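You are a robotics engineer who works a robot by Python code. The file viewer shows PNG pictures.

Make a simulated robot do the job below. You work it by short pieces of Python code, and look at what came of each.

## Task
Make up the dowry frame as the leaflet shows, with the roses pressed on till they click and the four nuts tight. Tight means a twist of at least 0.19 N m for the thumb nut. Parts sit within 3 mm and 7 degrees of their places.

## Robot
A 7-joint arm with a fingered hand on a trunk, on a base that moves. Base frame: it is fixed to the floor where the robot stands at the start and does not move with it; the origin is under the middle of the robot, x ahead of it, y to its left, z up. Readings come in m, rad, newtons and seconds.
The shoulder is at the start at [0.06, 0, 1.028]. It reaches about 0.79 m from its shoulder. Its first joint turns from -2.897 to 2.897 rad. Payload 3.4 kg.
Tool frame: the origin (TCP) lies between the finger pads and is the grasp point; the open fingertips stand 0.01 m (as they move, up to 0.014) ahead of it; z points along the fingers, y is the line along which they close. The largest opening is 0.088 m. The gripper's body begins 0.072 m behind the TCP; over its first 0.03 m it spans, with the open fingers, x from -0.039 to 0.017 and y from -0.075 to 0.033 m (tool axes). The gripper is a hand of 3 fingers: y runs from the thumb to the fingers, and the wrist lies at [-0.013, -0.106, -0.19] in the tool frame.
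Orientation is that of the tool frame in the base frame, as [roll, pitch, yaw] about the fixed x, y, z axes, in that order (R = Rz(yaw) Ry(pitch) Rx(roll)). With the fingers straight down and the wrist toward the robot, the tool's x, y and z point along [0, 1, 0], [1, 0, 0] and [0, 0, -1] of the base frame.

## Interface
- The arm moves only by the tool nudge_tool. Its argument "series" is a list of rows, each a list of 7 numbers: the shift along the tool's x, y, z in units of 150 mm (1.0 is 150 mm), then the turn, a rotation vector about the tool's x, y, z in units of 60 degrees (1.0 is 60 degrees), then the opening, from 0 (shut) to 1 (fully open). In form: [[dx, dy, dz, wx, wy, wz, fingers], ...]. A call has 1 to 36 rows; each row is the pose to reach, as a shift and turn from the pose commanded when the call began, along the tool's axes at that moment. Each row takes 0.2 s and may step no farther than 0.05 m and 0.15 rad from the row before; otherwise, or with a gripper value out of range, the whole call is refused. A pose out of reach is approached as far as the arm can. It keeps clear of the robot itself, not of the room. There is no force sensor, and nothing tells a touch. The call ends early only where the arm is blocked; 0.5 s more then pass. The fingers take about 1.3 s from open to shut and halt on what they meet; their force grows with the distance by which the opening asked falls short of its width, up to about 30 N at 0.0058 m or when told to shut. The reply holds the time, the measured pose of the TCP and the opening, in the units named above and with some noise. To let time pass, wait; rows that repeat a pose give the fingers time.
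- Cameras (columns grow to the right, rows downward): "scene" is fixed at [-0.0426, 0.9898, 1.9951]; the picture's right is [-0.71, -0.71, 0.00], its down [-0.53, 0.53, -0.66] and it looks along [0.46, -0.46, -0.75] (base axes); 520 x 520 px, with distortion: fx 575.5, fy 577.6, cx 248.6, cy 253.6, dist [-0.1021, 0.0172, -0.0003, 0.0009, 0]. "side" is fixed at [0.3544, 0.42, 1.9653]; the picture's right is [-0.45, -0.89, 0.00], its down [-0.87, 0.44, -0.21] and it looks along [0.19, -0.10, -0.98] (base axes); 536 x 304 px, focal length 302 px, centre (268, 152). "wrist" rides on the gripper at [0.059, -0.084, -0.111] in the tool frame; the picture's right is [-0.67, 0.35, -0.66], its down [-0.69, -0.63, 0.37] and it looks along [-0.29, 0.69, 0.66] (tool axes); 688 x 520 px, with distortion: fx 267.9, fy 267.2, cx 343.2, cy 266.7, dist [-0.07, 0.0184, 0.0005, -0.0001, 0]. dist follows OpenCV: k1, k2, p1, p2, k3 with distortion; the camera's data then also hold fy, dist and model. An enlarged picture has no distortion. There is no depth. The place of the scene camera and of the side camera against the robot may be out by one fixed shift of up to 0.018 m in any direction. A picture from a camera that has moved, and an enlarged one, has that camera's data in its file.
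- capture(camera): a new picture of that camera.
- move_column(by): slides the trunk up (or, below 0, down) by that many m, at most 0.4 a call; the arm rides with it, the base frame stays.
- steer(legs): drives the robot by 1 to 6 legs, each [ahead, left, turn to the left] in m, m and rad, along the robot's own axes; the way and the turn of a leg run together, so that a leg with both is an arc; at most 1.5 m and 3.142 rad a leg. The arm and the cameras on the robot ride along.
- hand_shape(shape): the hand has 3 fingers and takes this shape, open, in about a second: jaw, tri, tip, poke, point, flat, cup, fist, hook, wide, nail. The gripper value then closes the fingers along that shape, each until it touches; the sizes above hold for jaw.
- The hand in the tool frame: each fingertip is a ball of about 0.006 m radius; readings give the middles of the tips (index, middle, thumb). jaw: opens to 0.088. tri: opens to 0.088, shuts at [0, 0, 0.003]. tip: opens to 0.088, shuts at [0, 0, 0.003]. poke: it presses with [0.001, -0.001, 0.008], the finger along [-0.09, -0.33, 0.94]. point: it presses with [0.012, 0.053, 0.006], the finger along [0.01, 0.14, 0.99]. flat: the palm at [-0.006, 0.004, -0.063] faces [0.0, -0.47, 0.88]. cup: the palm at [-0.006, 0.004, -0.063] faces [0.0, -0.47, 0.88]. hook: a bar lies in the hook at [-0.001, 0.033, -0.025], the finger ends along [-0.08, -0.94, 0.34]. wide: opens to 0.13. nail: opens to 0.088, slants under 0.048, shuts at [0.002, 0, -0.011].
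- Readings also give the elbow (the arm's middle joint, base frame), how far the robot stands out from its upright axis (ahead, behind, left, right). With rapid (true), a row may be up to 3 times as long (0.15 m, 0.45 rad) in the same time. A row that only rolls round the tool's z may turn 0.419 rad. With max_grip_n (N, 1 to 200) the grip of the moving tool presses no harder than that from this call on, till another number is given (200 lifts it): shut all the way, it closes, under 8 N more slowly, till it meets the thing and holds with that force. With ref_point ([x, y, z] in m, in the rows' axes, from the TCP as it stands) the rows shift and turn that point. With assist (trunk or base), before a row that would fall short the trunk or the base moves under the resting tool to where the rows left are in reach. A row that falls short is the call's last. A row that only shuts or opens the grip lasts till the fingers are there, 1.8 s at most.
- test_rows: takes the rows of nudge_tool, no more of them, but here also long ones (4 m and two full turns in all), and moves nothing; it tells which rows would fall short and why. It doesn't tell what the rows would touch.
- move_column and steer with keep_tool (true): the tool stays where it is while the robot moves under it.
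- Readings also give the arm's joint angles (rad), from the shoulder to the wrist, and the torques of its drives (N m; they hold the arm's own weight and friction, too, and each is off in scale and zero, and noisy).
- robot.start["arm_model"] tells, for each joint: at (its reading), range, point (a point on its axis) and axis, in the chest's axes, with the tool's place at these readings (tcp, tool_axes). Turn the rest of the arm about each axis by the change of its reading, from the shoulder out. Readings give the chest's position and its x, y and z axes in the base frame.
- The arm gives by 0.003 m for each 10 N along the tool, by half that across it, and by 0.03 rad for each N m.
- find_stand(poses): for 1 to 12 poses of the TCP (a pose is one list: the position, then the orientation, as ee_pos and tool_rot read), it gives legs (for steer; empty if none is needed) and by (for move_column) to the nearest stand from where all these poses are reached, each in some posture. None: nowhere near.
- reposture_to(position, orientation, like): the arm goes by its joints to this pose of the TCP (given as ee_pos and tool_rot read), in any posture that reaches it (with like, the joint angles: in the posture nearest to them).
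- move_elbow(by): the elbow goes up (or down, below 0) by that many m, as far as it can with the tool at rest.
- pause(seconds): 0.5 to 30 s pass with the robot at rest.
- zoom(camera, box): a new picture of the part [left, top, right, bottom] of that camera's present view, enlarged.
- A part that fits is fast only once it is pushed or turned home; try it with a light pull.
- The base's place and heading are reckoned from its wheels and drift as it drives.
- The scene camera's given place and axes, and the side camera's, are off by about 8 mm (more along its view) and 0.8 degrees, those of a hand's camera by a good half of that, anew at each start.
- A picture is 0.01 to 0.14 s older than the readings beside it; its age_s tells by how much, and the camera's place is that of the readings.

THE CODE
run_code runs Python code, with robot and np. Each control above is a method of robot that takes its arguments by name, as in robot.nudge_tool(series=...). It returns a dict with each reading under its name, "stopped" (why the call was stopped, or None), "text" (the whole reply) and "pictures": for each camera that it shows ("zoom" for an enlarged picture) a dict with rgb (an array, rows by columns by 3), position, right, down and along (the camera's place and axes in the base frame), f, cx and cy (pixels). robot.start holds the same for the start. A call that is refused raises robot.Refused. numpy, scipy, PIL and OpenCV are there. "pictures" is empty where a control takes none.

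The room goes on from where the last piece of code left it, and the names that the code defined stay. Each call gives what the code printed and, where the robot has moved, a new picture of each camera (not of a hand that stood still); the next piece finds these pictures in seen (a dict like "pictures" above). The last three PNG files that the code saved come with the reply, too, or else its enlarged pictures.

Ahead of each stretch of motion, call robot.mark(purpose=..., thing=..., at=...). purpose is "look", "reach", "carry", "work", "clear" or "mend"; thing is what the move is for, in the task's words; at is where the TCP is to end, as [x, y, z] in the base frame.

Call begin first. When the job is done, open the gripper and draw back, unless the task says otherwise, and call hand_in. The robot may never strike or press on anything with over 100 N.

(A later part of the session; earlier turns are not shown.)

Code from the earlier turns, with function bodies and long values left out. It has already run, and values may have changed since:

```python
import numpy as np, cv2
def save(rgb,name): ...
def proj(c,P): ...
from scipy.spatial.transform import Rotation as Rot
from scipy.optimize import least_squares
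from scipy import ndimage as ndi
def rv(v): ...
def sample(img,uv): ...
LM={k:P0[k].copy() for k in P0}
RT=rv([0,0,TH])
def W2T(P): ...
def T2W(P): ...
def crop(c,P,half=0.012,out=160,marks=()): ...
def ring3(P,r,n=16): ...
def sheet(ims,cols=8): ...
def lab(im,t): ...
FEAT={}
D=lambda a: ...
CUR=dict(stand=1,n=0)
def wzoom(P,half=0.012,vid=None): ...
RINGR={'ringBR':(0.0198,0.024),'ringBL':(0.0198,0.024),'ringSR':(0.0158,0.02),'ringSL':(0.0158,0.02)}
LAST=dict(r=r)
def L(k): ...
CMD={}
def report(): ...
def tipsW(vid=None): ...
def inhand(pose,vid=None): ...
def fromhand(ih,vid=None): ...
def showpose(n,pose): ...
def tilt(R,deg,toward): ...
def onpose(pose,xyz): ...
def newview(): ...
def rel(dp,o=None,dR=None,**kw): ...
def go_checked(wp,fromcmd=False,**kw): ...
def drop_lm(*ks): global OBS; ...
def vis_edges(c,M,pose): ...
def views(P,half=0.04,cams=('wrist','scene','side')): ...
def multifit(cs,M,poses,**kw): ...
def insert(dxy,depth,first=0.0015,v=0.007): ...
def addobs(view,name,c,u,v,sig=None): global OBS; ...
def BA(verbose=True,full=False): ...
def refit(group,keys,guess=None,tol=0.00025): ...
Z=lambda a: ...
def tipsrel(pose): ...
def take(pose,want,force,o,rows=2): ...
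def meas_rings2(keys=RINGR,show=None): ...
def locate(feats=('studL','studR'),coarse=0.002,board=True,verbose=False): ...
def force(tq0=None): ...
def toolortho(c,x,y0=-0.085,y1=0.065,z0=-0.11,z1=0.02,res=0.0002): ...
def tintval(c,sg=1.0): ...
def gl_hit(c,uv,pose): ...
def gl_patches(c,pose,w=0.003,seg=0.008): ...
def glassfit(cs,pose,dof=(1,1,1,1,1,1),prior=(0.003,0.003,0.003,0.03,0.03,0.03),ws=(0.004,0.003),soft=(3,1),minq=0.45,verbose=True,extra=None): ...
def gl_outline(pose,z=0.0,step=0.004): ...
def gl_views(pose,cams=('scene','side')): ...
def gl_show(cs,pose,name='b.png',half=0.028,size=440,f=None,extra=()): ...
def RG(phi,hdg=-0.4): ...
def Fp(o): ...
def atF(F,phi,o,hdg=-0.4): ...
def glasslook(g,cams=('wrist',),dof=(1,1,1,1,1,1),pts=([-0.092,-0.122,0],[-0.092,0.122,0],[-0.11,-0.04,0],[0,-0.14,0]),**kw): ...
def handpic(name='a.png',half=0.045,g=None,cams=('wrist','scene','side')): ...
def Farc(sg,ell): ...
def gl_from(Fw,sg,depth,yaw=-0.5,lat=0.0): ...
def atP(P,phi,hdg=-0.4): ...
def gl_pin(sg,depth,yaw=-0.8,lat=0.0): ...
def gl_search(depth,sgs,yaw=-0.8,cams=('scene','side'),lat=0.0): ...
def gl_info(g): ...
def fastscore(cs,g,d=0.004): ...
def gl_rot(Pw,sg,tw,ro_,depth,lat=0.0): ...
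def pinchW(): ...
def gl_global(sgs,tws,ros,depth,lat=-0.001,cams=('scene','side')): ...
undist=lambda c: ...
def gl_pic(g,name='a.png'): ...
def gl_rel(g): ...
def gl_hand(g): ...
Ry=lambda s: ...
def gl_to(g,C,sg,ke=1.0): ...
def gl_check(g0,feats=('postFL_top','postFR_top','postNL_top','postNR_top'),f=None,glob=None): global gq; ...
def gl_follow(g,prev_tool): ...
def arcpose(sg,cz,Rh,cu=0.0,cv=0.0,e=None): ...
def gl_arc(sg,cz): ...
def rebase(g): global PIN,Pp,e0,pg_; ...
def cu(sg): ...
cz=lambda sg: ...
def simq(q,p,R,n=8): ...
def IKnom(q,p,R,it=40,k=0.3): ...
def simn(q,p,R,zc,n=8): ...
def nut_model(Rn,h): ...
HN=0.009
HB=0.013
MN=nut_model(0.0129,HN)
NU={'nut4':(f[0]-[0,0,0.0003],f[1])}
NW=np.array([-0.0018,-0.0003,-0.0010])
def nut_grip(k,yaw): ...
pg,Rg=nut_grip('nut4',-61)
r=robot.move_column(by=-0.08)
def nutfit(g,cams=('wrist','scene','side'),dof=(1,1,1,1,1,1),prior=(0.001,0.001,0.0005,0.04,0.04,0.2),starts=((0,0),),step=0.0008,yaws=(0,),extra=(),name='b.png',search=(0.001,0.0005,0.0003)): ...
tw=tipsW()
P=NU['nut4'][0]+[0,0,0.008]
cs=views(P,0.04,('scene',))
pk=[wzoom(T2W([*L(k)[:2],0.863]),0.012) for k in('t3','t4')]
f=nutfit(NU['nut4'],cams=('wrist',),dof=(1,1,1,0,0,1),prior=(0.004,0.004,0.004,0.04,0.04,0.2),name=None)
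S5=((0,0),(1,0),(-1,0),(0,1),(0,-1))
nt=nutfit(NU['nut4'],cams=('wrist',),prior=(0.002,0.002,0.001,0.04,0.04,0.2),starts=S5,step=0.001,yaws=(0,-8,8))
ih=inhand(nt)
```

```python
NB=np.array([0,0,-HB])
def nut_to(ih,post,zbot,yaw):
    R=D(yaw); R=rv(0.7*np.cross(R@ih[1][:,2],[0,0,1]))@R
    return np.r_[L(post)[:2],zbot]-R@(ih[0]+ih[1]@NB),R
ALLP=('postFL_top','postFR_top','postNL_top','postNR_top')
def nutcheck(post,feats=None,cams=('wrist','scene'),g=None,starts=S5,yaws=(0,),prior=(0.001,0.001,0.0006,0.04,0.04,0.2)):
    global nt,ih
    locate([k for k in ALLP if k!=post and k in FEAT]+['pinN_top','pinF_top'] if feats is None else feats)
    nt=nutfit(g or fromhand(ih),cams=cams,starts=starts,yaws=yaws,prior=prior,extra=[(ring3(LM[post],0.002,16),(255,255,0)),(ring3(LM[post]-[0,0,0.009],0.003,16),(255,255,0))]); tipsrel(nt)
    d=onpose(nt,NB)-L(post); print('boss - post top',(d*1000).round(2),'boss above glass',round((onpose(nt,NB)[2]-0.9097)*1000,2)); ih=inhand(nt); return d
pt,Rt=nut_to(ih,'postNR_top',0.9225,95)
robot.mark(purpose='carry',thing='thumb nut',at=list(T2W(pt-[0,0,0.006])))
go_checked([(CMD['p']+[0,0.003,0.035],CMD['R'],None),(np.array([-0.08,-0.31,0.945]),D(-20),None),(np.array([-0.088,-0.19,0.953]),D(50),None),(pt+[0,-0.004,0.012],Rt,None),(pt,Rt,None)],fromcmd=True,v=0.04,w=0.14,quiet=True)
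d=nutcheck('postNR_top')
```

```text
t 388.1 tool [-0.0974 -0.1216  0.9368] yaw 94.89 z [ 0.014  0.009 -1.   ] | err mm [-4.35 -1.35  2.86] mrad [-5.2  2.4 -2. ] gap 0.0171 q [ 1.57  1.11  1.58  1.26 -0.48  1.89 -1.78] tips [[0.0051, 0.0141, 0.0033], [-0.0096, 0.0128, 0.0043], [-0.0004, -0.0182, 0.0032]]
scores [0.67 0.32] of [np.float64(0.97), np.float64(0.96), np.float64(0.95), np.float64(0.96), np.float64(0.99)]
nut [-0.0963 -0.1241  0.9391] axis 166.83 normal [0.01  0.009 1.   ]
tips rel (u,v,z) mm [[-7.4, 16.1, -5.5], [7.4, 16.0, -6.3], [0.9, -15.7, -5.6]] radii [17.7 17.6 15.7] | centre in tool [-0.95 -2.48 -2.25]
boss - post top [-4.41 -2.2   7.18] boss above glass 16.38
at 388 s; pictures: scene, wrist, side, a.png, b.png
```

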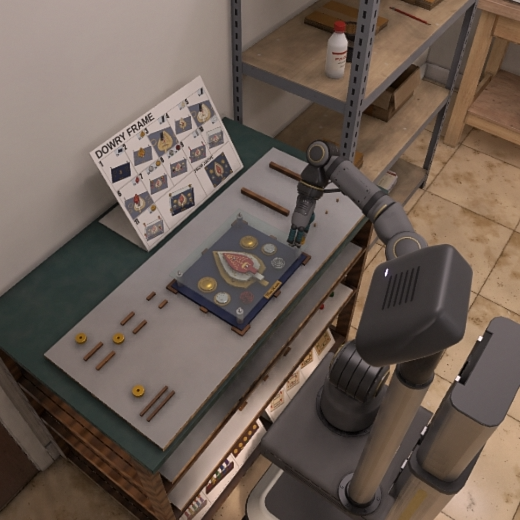

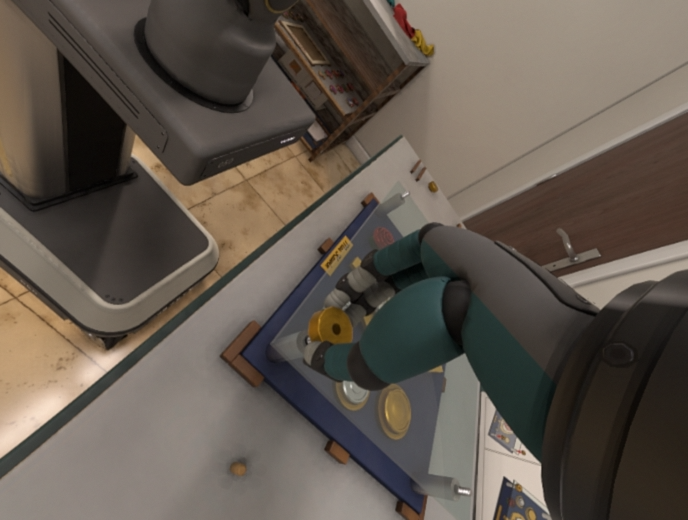

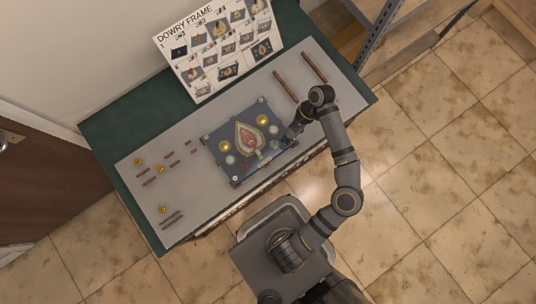

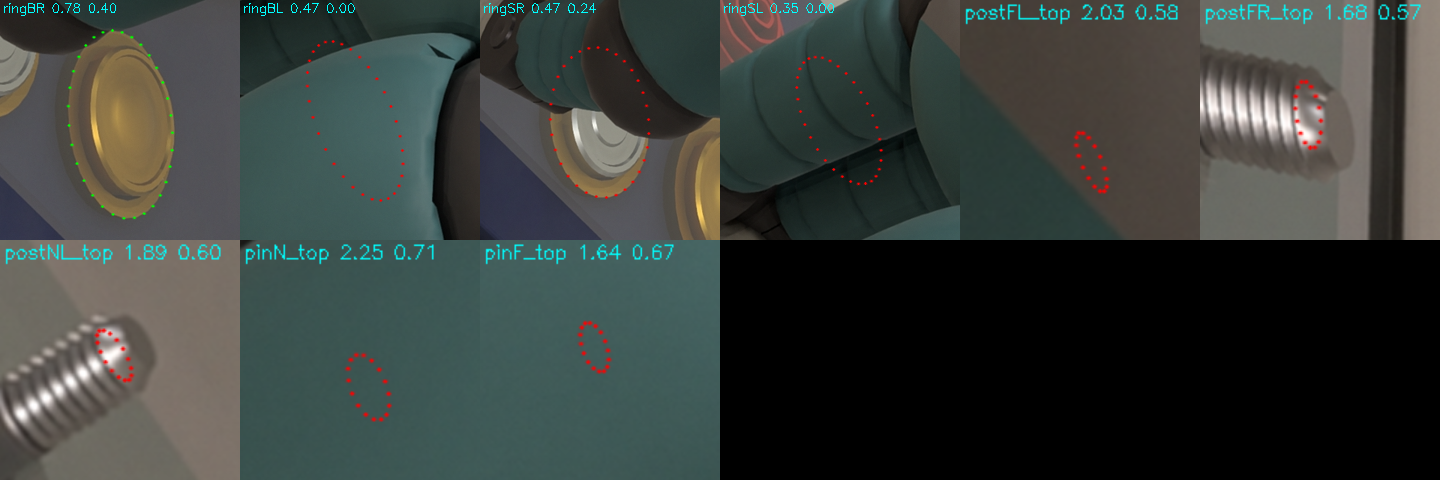

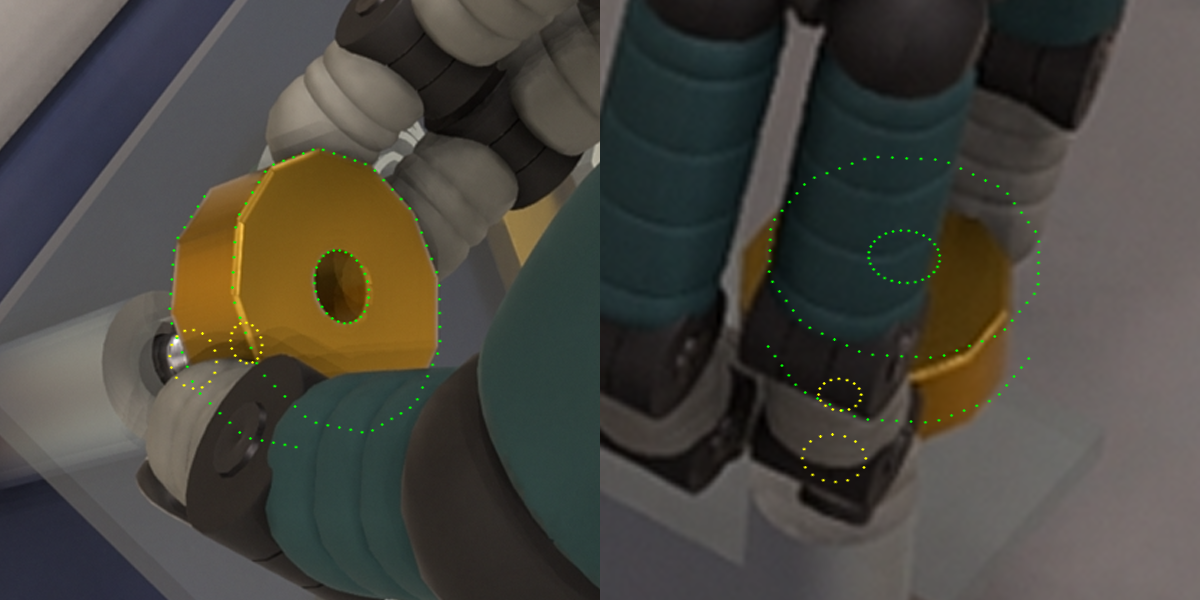

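```python
def post_model():
    E=[]
    for th in np.linspace(0,2*np.pi,28,endpoint=False):
        d=np.array([np.cos(th),np.sin(th),0]);t=[-d[1],d[0],0]; E.append((0.002*d,t,[0,0,1],[0,0,1]))
    return [np.array([e[i] for e in E],float) for i in range(4)]
MP=post_model()
def post_pts(c,P):
    v=c['position']-P; a0=np.arctan2(v[1],v[0]); zs=np.arange(-0.0075,-0.0012,0.0004); Q=[];T_=[]
    for a in(a0-np.pi/2,a0+np.pi/2):
        for z in zs: Q.append([0.0029*np.cos(a),0.0029*np.sin(a),z]);T_.append([0,0,1])
    n1=len(Q); Q=np.vstack([Q,MP[0]]); T_=np.vstack([T_,MP[1]]); w=np.r_[np.full(n1,0.5/n1),np.full(28,0.5/28)]
    return P+Q,T_,w
def find_post(k,show=None,rng=0.004,thr=0.42):
    z=wzoom(LM[k])
    if z is None: return
    im=ndi.gaussian_filter(np.log(z['rgb'].astype(float)+10),(1.2,1.2,0)); gy,gx=np.gradient(im,axis=(0,1))
    Q,T_,w=post_pts(z,LM[k]); uv=proj(z,Q); tt=proj(z,Q+1e-4*T_)-uv; tt/=np.linalg.norm(tt,axis=1)[:,None]; sc=z['f']/((LM[k]-z['position'])@z['along'])
    def score(D_):
        U=uv[None]+D_[:,None,:]; GX=np.stack([sample(gx[...,i],U) for i in range(3)],-1); GY=np.stack([sample(gy[...,i],U) for i in range(3)],-1)
        gn=np.linalg.norm(GX*tt[None,:,1:2]-GY*tt[None,:,0:1],axis=2); gt=np.linalg.norm(GX*tt[None,:,0:1]+GY*tt[None,:,1:2],axis=2)
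        return (np.clip((gn-1.5*gt)/(gn+0.015),0,1)*w).sum(1)
    s=np.arange(-rng*sc,rng*sc+0.1,1.0); D_=np.array([(a,b) for a in s for b in s]); S=score(D_); d=D_[S.argmax()]; s=np.arange(-1,1.01,0.25); D2=d+np.array([(a,b) for a in s for b in s]); S2=score(D2); d=D2[S2.argmax()]
    far=np.linalg.norm(D_-d,axis=1)>0.0012*sc; ok=S2.max()>thr and S2.max()>S[far].max()*1.08; c0=proj(z,LM[k])[0]+d
    if ok: addobs(CUR['vid'],k,z,*c0,max(0.5,0.0002*sc))
    if show is not None:
        z2=dict(z); z2['cx']=z['cx']+d[0]; z2['cy']=z['cy']+d[1]; show.append(lab(crop(z2,LM[k],0.008,240,[(Q,(0,255,0) if ok else (255,0,0))]),f'{k} {S2.max():.2f} {S[far].max():.2f}'))
for k in('t1','t2','t3','t4'): print(k,L(k))
sh=[]; [find_post(k,sh) for k in('postFR_top','postNL_top','postFL_top')]; BA(True); report(); meas_rings2(show=sh); BA(True); report(); save(sheet(sh,6),'a.png')
nt=nutfit(fromhand(ih),cams=('wrist','scene','side'),starts=S5,extra=[(ring3(LM['postNR_top'],0.002,16),(255,255,0)),(ring3(LM['postNR_top']-[0,0,0.013],0.008,32),(255,255,0))]); tipsrel(nt); print((onpose(nt,NB)-L('postNR_top'))*1000)
```

```text
t1 [-0.06583263 -0.18953529  0.89599835]
t2 [-0.06607561 -0.24947599  0.89600198]
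t3 [-0.06636214 -0.30941121  0.89601208]
t4 [-0.06668761 -0.36934111  0.89597563]
chi2 obs 232.2 prior 427.7 n 564 mount [ 2.   3.4 -2.2 -3.2 -0.7 -3.7]
dv [ 0.29  0.35 -0.94 -1.32  0.35 -0.53] n 3
  outlier w37 ringSL [ 0.18 -0.47]
t 388.1 tool [-0.0967 -0.1211  0.936 ] yaw 94.88 z [ 0.013  0.007 -1.   ] | err mm [-3.69 -0.77  2.08] mrad [-6.6  2.9 -2.1] gap 0.0171 q [ 1.57  1.11  1.58  1.26 -0.48  1.89 -1.78] tips [[0.0051, 0.0141, 0.0033], [-0.0096, 0.0128, 0.0043], [-0.0004, -0.0182, 0.0032]]
chi2 obs 232.3 prior 427.8 n 564 mount [ 2.   3.4 -2.2 -3.2 -0.7 -3.7]
dv [ 0.3   0.3  -0.95 -1.31  0.42 -0.51] n 3
  outlier w37 ringSL [ 0.18 -0.47]
t 388.1 tool [-0.0967 -0.1211  0.936 ] yaw 94.88 z [ 0.013  0.007 -1.   ] | err mm [-3.69 -0.81  2.06] mrad [-6.6  2.9 -2.1] gap 0.0171 q [ 1.57  1.11  1.58  1.26 -0.48  1.89 -1.78] tips [[0.0051, 0.0141, 0.0033], [-0.0096, 0.0128, 0.0043], [-0.0004, -0.0182, 0.0032]]
scores [0.67 0.29 0.23] of [np.float64(1.09), np.float64(0.98), np.float64(1.13), np.float64(1.19), np.float64(1.07)]
nut [-0.0951 -0.1227  0.9373] axis 167.6 normal [0.023 0.004 1.   ]
tips rel (u,v,z) mm [[-7.9, 15.2, -4.6], [6.9, 15.2, -5.4], [0.3, -16.5, -4.6]] radii [17.2 16.7 16.5] | centre in tool [-1.55 -1.73 -1.29]
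[-3.39129538 -0.83443059  5.44880497]
at 388 s; pictures: a.png, b.png
```

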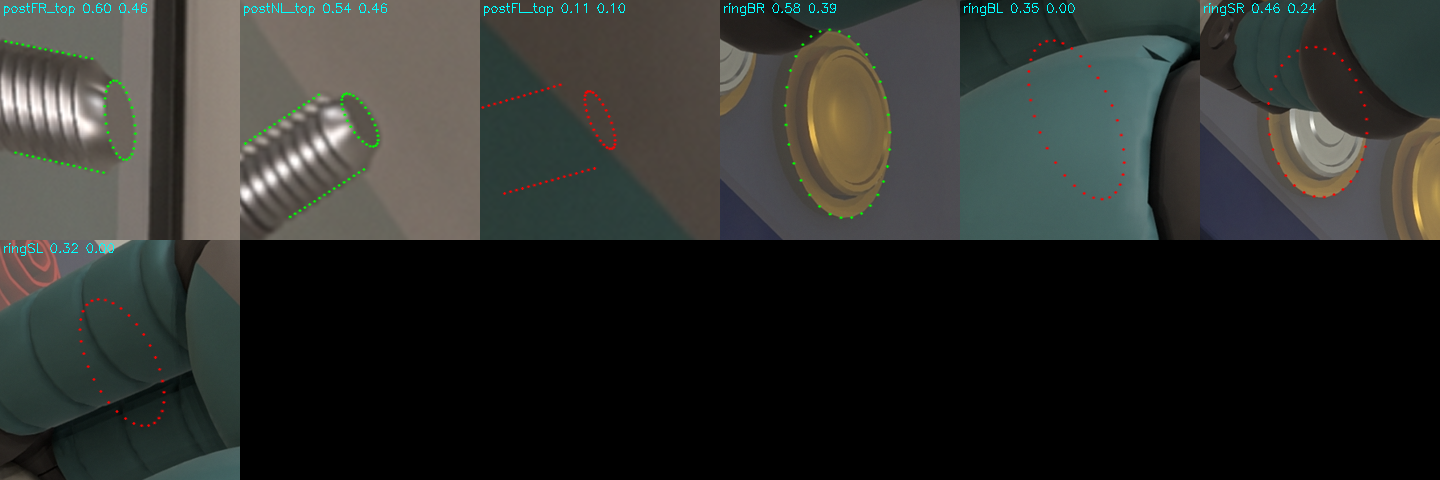

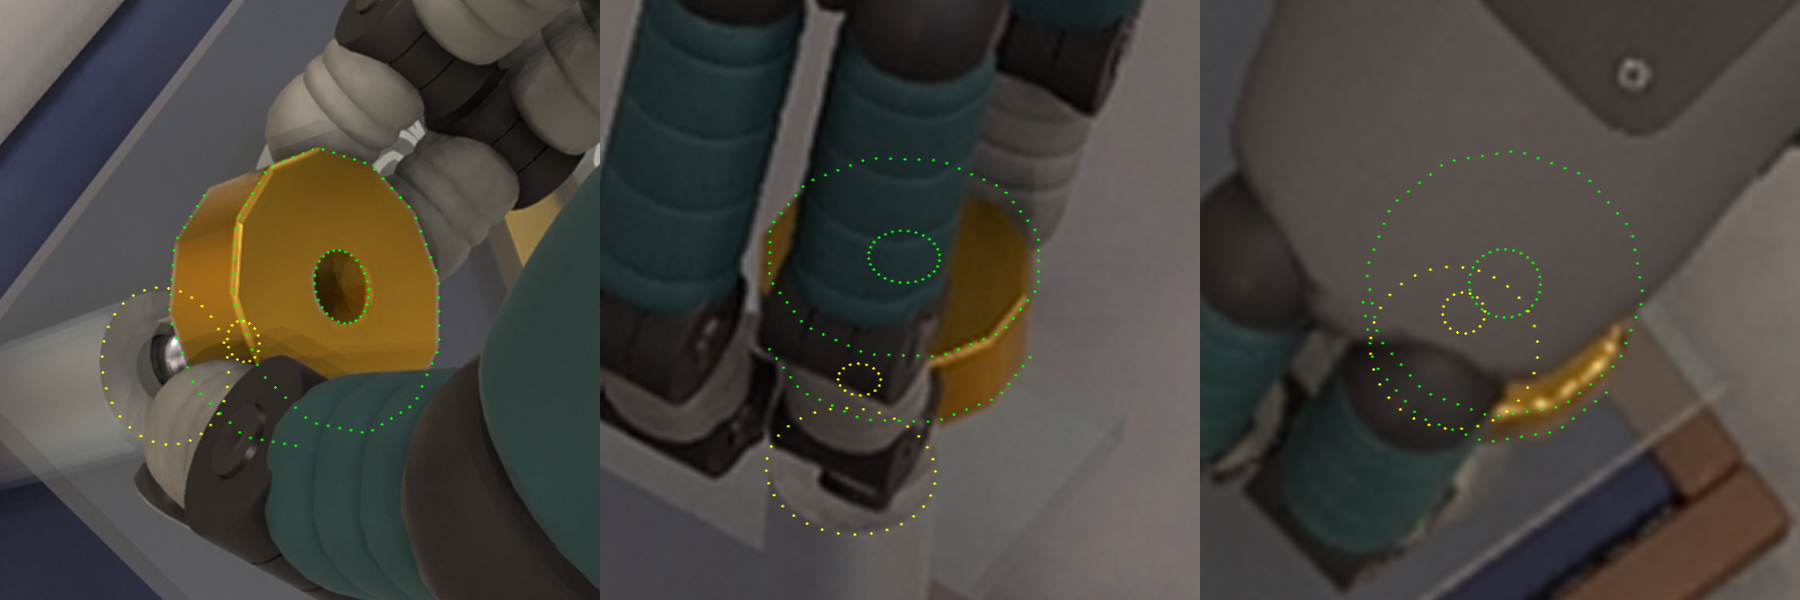

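```python
def goldness(c):
    if '_au' not in c:
        f=ndi.gaussian_filter(c['rgb'].astype(float),(0.7,0.7,0)); c['_au']=(f[...,0]-f[...,2])/(f[...,0]+f[...,2]+20)
        f2=ndi.gaussian_filter(c['rgb'].astype(float),(1.5,1.5,0)); c['_hand']=((f2[...,1]>f2[...,0]*1.12)|(f2.sum(2)<110))
    return c['_au']
def nutsil(c,g):
    "silhouette samples of the nut's body: image points, outward normals, 3D points"
    V=np.array([[0.0129*np.cos(a),0.0129*np.sin(a),z] for z in(-0.0003,-HN+0.0003) for a in np.arange(12)*np.pi/6]); uv=proj(c,g[0]+V@g[1].T); h=cv2.convexHull(uv.astype(np.float32),returnPoints=False)[:,0]; m=uv.mean(0); Q=[];N=[]
    for i,j in zip(h,np.roll(h,-1)):
        t=uv[j]-uv[i]; n=np.array([t[1],-t[0]])/np.linalg.norm(t); n*=np.sign(n@(uv[i]-m))
        for s in(0.15,0.38,0.62,0.85): Q.append(V[i]+s*(V[j]-V[i]));N.append(n)
    return np.array(Q),np.array(N)
def nutfit2(g,cams=('wrist','scene','side'),prior=(0.0015,0.0015,0.001,0.03,0.03,0.15),dof=(1,1,1,1,1,1),extra=(),name='b.png',wins=(0.002,0.001,0.0005)):
    "wrist: all edges; fixed cameras: gold outline only, where nothing of the hand hides it"
    cs=[(k,c) for k,c in zip(cams,views(g[0]-[0,0,0.005],0.022,cams)) if c is not None]; pin=g; dd=np.array(dof,float); pw=None
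    if cs[0][0]=='wrist':
        pw=multifit([cs[0][1]],MN,[(g[0]+RT@[a*0.0008,b*0.0008,0],g[1]@Z(y)) for a,b in S5 for y in(0,-10,10)],search=(0.001,0.0005,0.0003),dof=dof,prior=list(prior)); g=pw; cw=cs[0][1]
        Pw_=vis_edges(cw,MN,pw)[0][::3]; uvw=proj(cw,pw[0]+Pw_@pw[1].T); scw=cw['f']/((pw[0]-cw['position'])@cw['along'])
    for w in wins:
        D_=[]
        for k,c in cs:
            if k=='wrist': continue
            au=goldness(c); Q,N=nutsil(c,g); uv=proj(c,g[0]+Q@g[1].T); sc=c['f']/((g[0]-c['position'])@c['along']); s=np.arange(-w*sc-4,w*sc+4.01,0.25); S=uv[:,None]+s[None,:,None]*N[:,None]; I=sample(au,S); Hm=sample(c['_hand'].astype(float),S)
            gr=-np.gradient(I,axis=1); j=gr[:,16:-16].argmax(1)+16; a=np.arange(len(j)); ins=I[a,j-12]; out=I[a,j+12]; ok=(ins>0.28)&(out<0.14)&(Hm[a,j+12]<0.3)
            half=(ins+out)/2; e=s[j]+(I[a,j]-half)/np.maximum(gr[a,j],1e-4)*0.25; ok&=np.abs(e)<w*sc
            D_.append((c,Q[ok],(uv+e[:,None]*N)[ok],N[ok],sc))
        def mk(x): return g[0]+x[:3]*dd[:3],rv(x[3:]*dd[3:])@g[1]
        def res(x):
            h=mk(x); r=[(h[0]-pin[0])/np.array(prior[:3]),Rot.from_matrix(h[1]@(pw or pin)[1].T).as_rotvec()/np.array(prior[3:])]
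            for c,Q,q,N,sc in D_:
                if len(Q): e=np.sum((proj(c,h[0]+Q@h[1].T)-q)*N,1)/sc; r.append(0.8*np.sign(e)*np.sqrt(np.log1p((e/(w*0.3))**2)+1e-20))
            if pw: r.append(((proj(cw,h[0]+Pw_@h[1].T)-uvw)/scw/0.0005).ravel())
            return np.concatenate(r)
        g=mk(least_squares(res,np.zeros(6),x_scale=[1e-4]*3+[3e-3]*3).x)
    print('outline points',[len(d[1]) for d in D_],end=' '); showpose('nut',g)
    if name: save(sheet([crop(c,g[0]-[0,0,0.006],0.028,600,[(g[0]+vis_edges(c,MN,g)[0]@g[1].T,(0,255,0))]+list(extra)) for k,c in cs],len(cs)),name)
    return g
def post_extra(post): return [(ring3(LM[post],0.002,16),(255,255,0)),(ring3(LM[post]-[0,0,0.013],0.008,32),(255,255,0))]
nt=nutfit2(nt,extra=post_extra('postNR_top')); tipsrel(nt); print((onpose(nt,NB)-L('postNR_top'))*1000)
n2=nutfit2(nt,cams=('scene','side'),name=None,dof=(1,1,1,0,0,0)); print((onpose(n2,NB)-L('postNR_top'))*1000)
```

```text
scores [0.71] of [np.float64(0.69), np.float64(0.65), np.float64(0.68), np.float64(0.61), np.float64(0.66), np.float64(0.68), np.float64(0.69), np.float64(0.67), np.float64(0.68), np.float64(0.71), np.float64(0.64), np.float64(0.65), np.float64(0.68), np.float64(0.66), np.float64(0.66)]
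outline points [27, 9] nut [-0.0946 -0.122   0.9364] axis 166.22 normal [ 0.012 -0.01   1.   ]
tips rel (u,v,z) mm [[-8.4, 14.5, -3.7], [6.3, 14.5, -4.5], [-0.2, -17.2, -3.7]] radii [16.8 15.8 17.2] | centre in tool [-2.11 -1.07 -0.35]
[-2.72883959  0.05479221  4.5097535 ]
outline points [27, 8] nut [-0.0943 -0.1228  0.9354] axis 166.22 normal [ 0.012 -0.01   1.   ]
[-2.44535882 -0.69873083  3.49581792]
at 388 s; pictures: b.png
```

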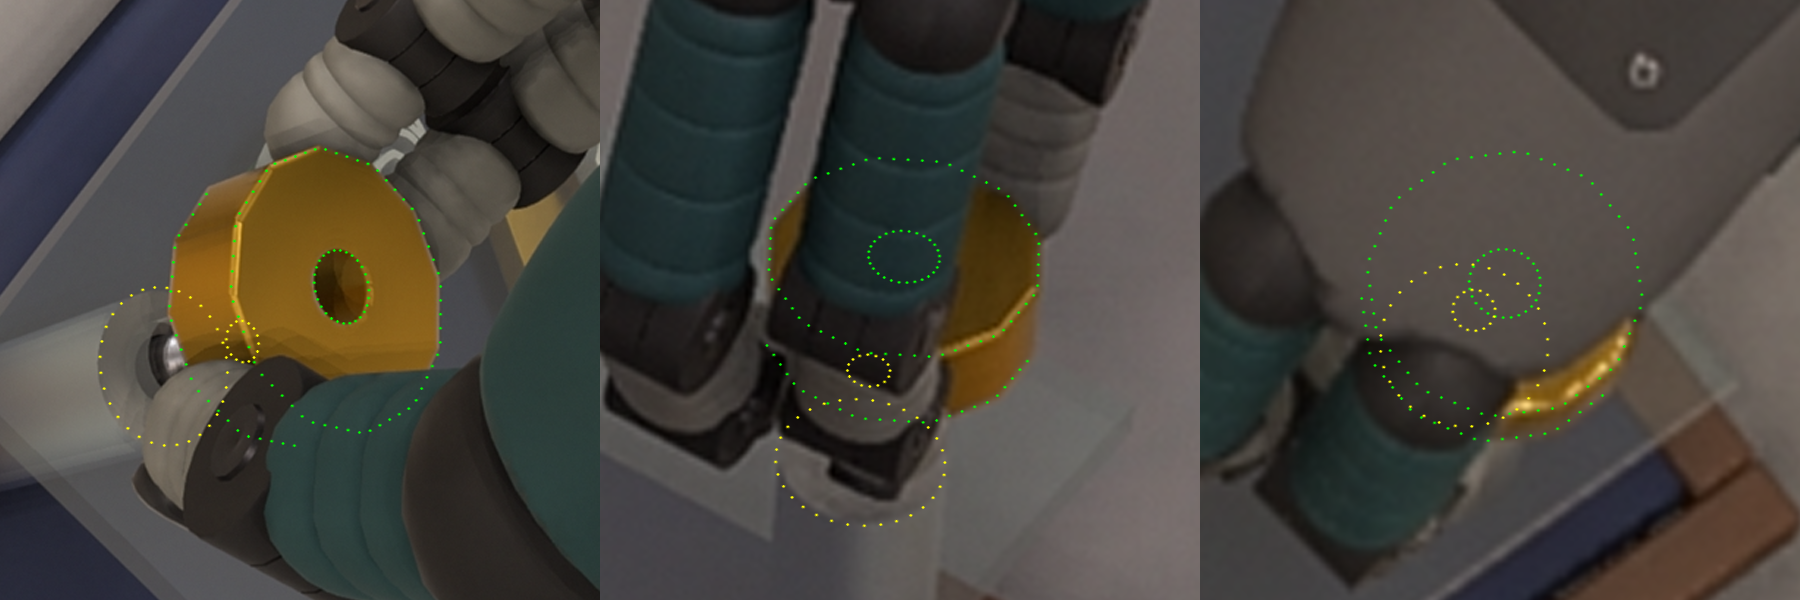

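```python
def locate2(skip=()):
    refit('board',list(RINGR)); sh=[]; [find_post(k,sh) for k in ALLP if k not in skip and k in FEAT]; BA(False); meas_rings2(show=sh); BA(False); report()
    if sh: save(sheet(sh,6),'a.png')
def nutcheck(post,g=None,cams=('wrist','scene','side'),**kw):
    global nt,ih
    locate2((post,)); nt=nutfit2(g or fromhand(ih),cams=cams,extra=post_extra(post),**kw); tipsrel(nt)
    d=onpose(nt,NB)-L(post); print('boss - post top',(d*1000).round(2),'boss above glass',round((onpose(nt,NB)[2]-0.9097)*1000,2)); ih=inhand(nt); return d
ih=inhand(nt); rel([0.0025,0.0002,-0.0027],quiet=True); d=nutcheck('postNR_top')
```

```text
t 388.8 tool [-0.0933 -0.1206  0.933 ] yaw 94.97 z [ 0.014  0.008 -1.   ] | err mm [-2.76 -0.5   1.77] mrad [-6.   2.  -0.6] gap 0.0167 q [ 1.55  1.11  1.57  1.26 -0.49  1.89 -1.78] tips [[0.0051, 0.0141, 0.0033], [-0.0096, 0.0128, 0.0043], [-0.0006, -0.0198, 0.003]]
scores [0.73] of [np.float64(0.71), np.float64(0.66), np.float64(0.68), np.float64(0.73), np.float64(0.65), np.float64(0.67), np.float64(0.68), np.float64(0.67), np.float64(0.68), np.float64(0.72), np.float64(0.67), np.float64(0.69), np.float64(0.71), np.float64(0.66), np.float64(0.68)]
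outline points [27, 9] nut [-0.0911 -0.1218  0.9336] axis 166.78 normal [ 0.005 -0.016  1.   ]
tips rel (u,v,z) mm [[-8.5, 14.8, -3.8], [6.3, 14.8, -4.6], [0.1, -18.5, -3.6]] radii [17.  16.1 18.5] | centre in tool [-2.1  -1.35 -0.5 ]
boss - post top [0.8  0.36 1.68] boss above glass 10.87
at 389 s; pictures: scene, wrist, side, a.png, b.png
```

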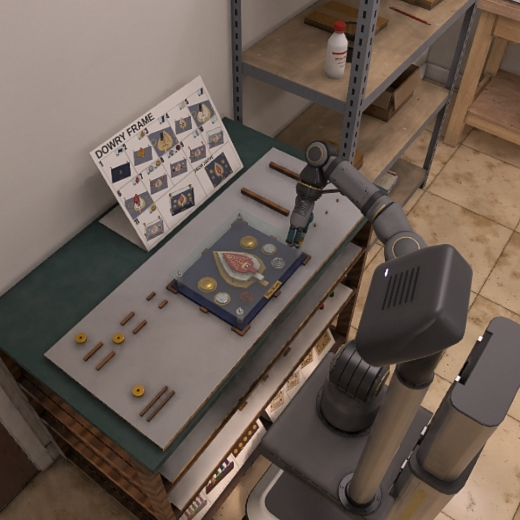

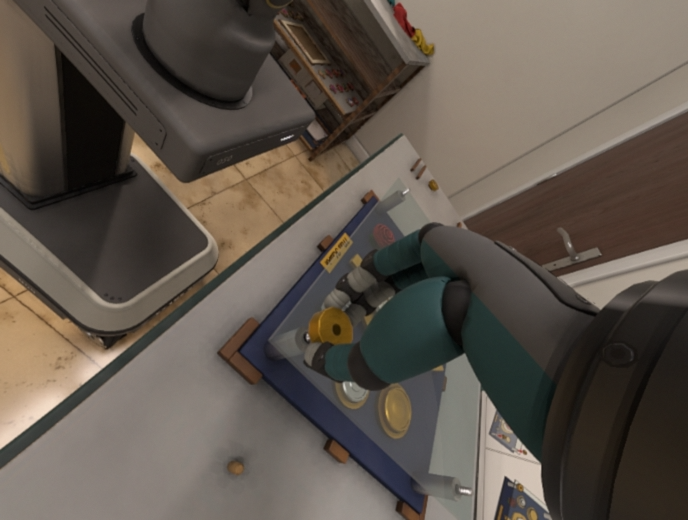

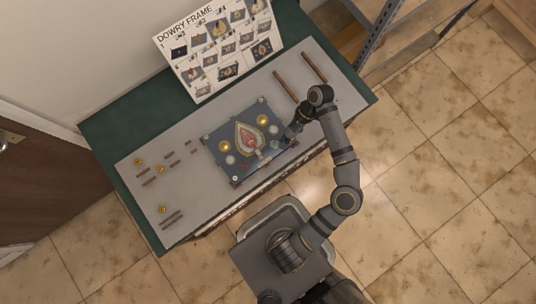

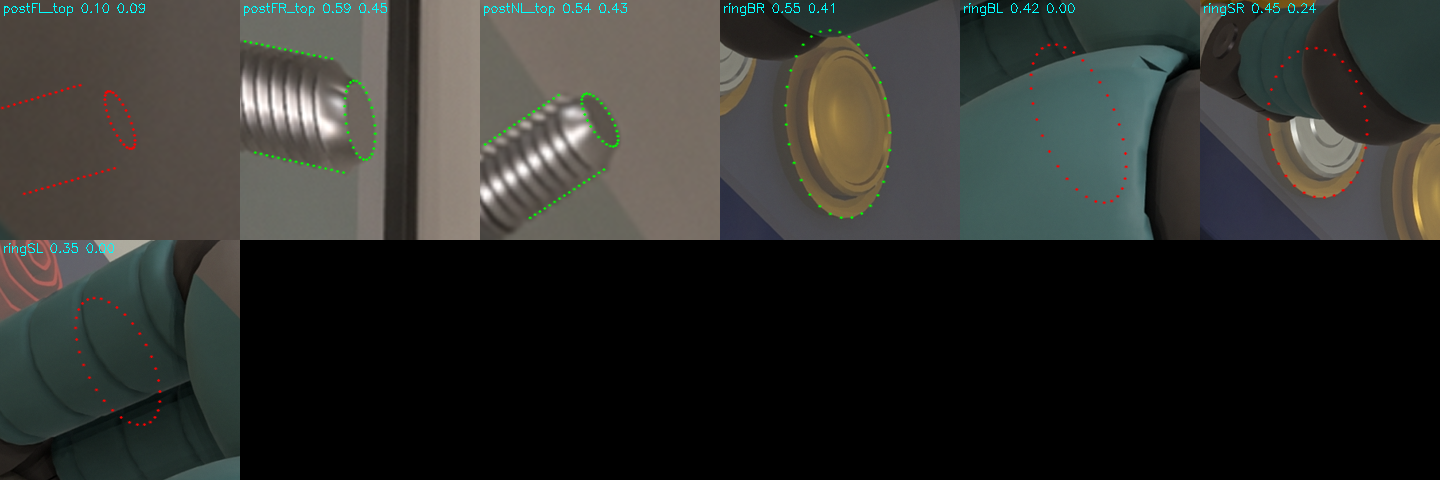

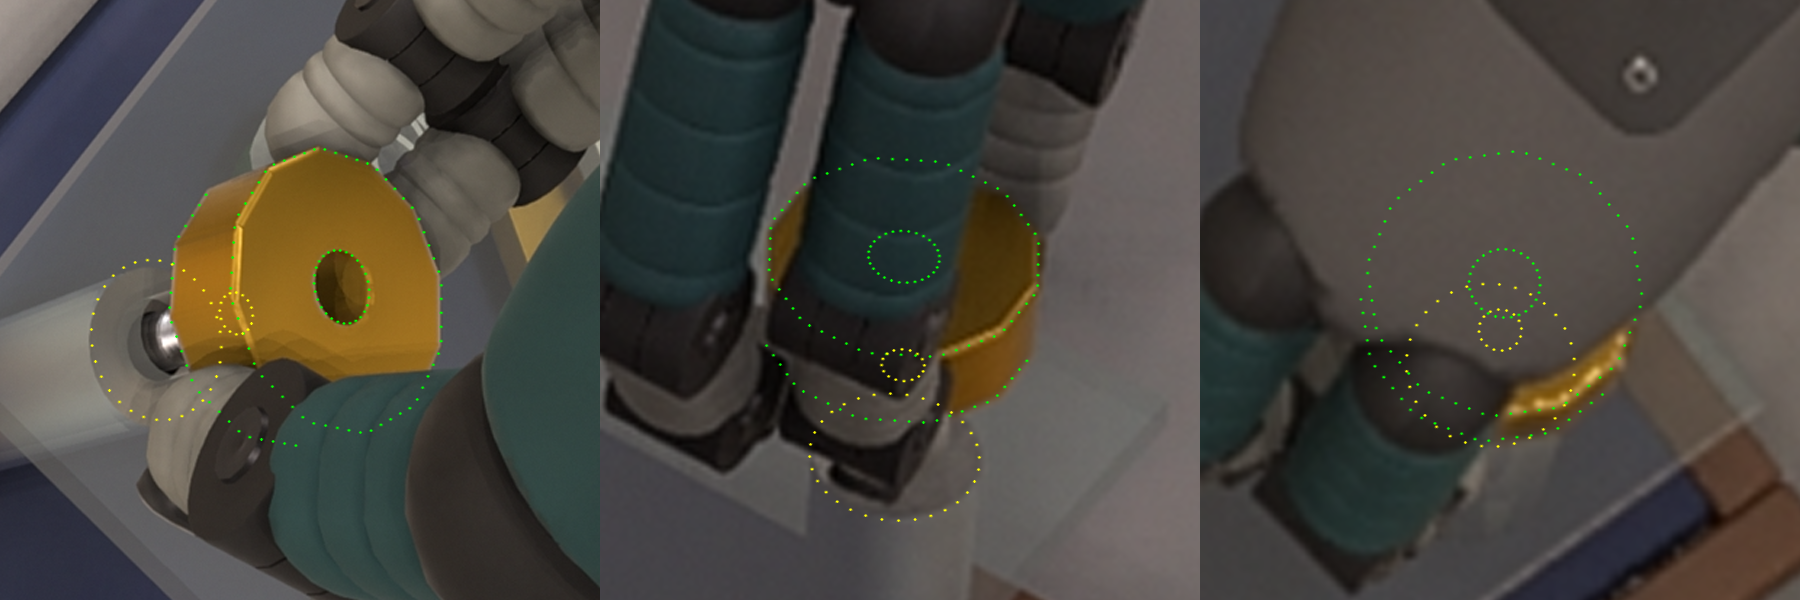

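```python
tq0=np.array(LAST['r']['joint torques'])
insert([-0.0006,-0.0001],0.0045,first=0.0007,v=0.003); d=nutcheck('postNR_top'); force(tq0)
```

```text
t 389.9 tool [-0.0946 -0.1214  0.9279] yaw 94.93 z [ 0.015  0.007 -1.   ] | err mm [-3.47 -1.17  1.09] mrad [-6.5  1.3 -1.3] gap 0.0167 q [ 1.56  1.12  1.57  1.27 -0.49  1.88 -1.79] tips [[0.0051, 0.0141, 0.0033], [-0.0096, 0.0128, 0.0043], [-0.0006, -0.0198, 0.003]]
scores [0.73] of [np.float64(0.71), np.float64(0.67), np.float64(0.7), np.float64(0.7), np.float64(0.64), np.float64(0.67), np.float64(0.71), np.float64(0.65), np.float64(0.7), np.float64(0.73), np.float64(0.67), np.float64(0.7), np.float64(0.73), np.float64(0.65), np.float64(0.67)]
outline points [27, 10] nut [-0.0921 -0.1222  0.9281] axis 166.73 normal [-0.012 -0.018  1.   ]
tips rel (u,v,z) mm [[-8.8, 14.5, -3.5], [6.0, 14.5, -4.3], [-0.2, -18.8, -3.3]] radii [16.9 15.6 18.8] | centre in tool [-2.45 -1.06 -0.17]
boss - post top [ 0.07 -0.01 -3.85] boss above glass 5.37
force on tool [ 3.7 -2.6  1.3] moment [0.38 0.71 0.35] dtq [ 0.64 -0.01  0.17  0.61 -0.02 -0.08 -0.01]
at 390 s; pictures: scene, wrist, side, a.png, b.png
```

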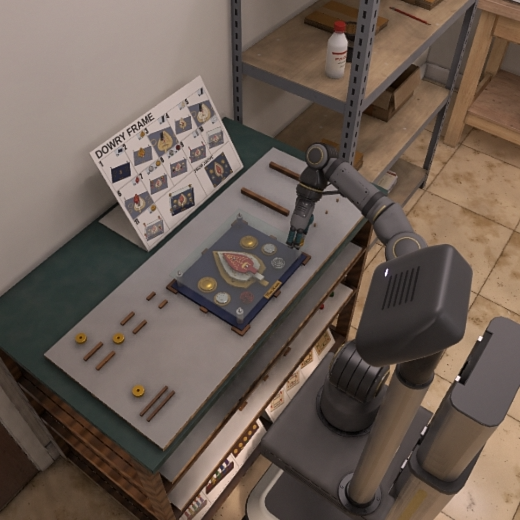

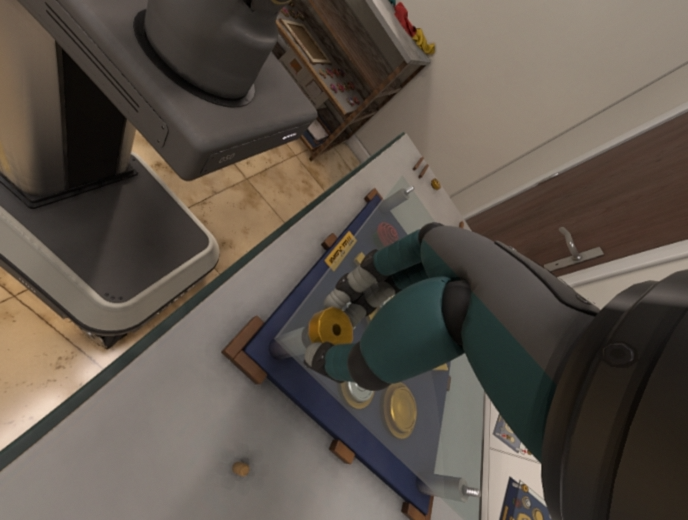

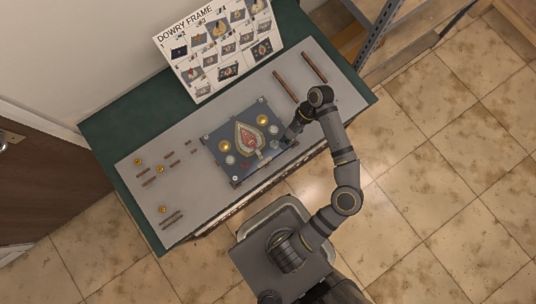

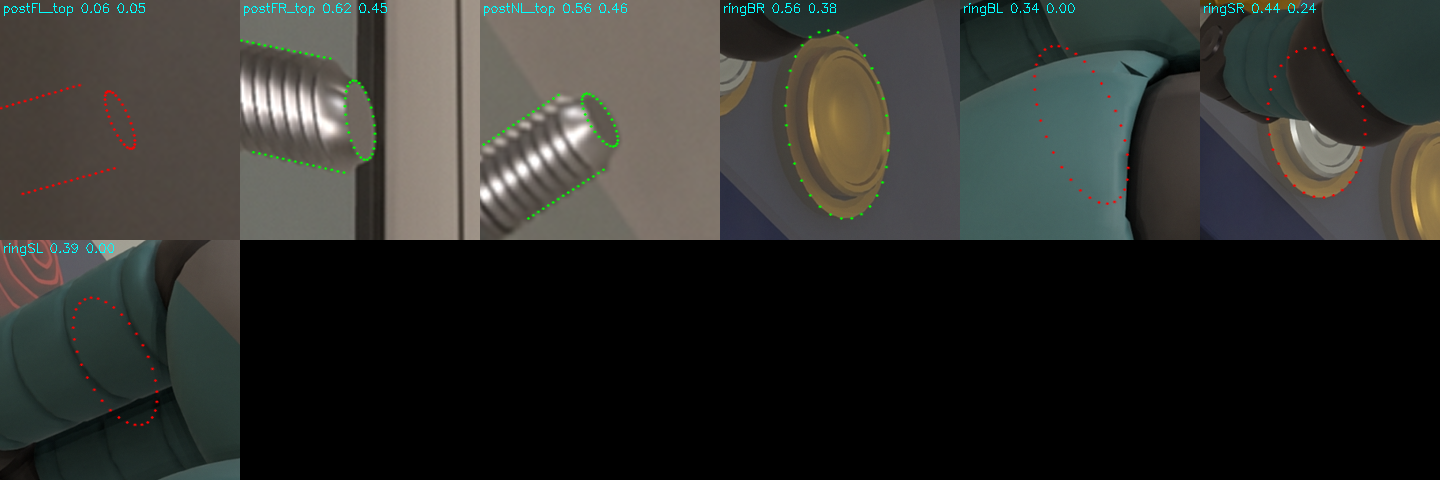

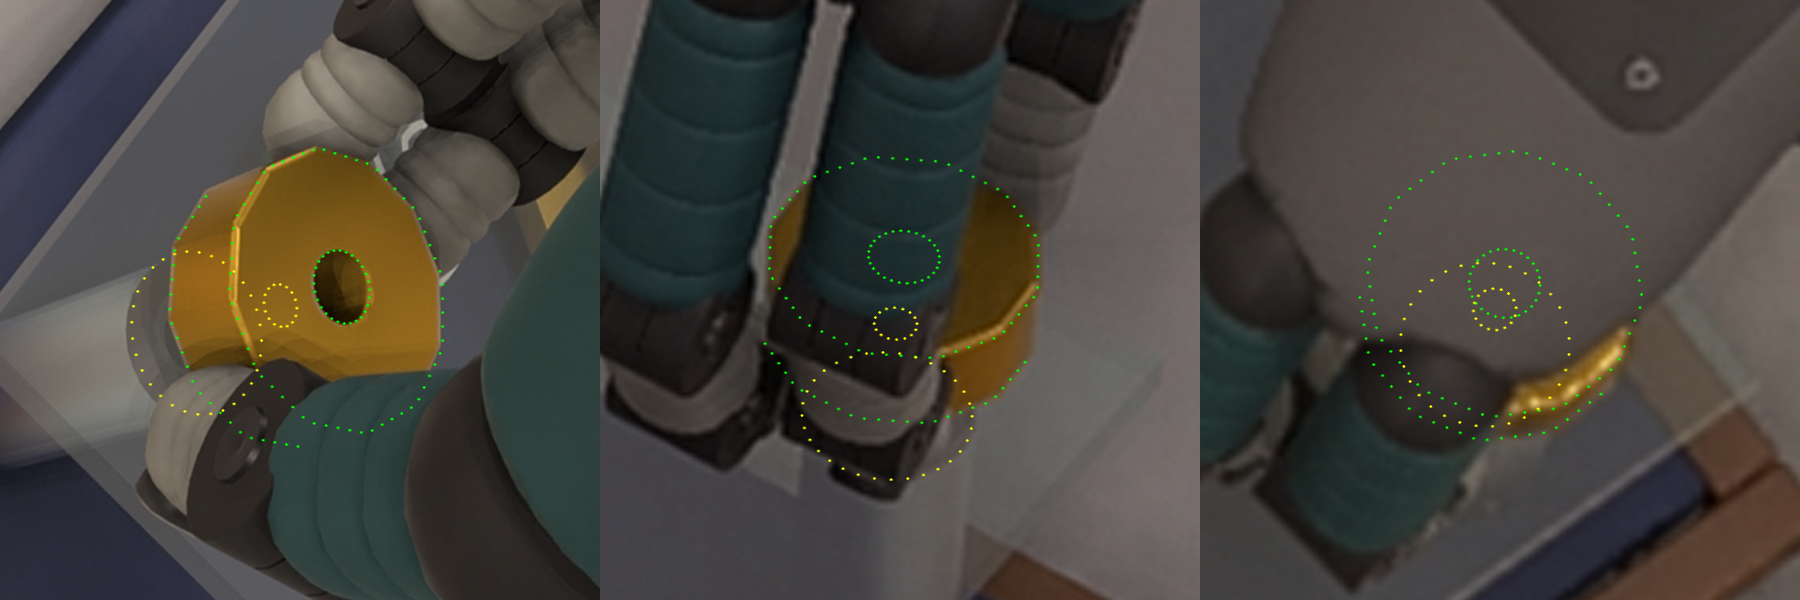

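```python
tq0=np.array(LAST['r']['joint torques'])
rel([0,0,-0.0035],quiet=True,v=0.002); d=nutcheck('postNR_top'); force(tq0)
```

```text
t 390.9 tool [-0.0944 -0.1212  0.9256] yaw 94.88 z [ 0.015  0.008 -1.   ] | err mm [-3.25 -0.99  2.37] mrad [-6.4  1.  -2.1] gap 0.0181 q [ 1.56  1.12  1.57  1.28 -0.49  1.87 -1.79] tips [[0.0051, 0.0141, 0.0033], [-0.0096, 0.0128, 0.0043], [-0.001, -0.018, 0.0027]]
scores [0.75] of [np.float64(0.74), np.float64(0.65), np.float64(0.69), np.float64(0.71), np.float64(0.73), np.float64(0.68), np.float64(0.75), np.float64(0.66), np.float64(0.7), np.float64(0.71), np.float64(0.63), np.float64(0.68), np.float64(0.75), np.float64(0.66), np.float64(0.69)]
outline points [25, 7] nut [-0.0921 -0.122   0.9266] axis 167.57 normal [-0.02   0.015  1.   ]
tips rel (u,v,z) mm [[-8.5, 14.4, -4.2], [6.3, 14.4, -5.0], [0.3, -17.1, -3.7]] radii [16.7 15.7 17.1] | centre in tool [-2.21 -0.95 -0.92]
boss - post top [ 0.13 -0.19 -5.33] boss above glass 3.89
force on tool [0.8 0.2 2.3] moment [-0.09  0.07  0.05] dtq [ 0.32  0.69 -0.64  0.18 -0.19  0.02  0.  ]
at 391 s; pictures: scene, wrist, side, a.png, b.png
```

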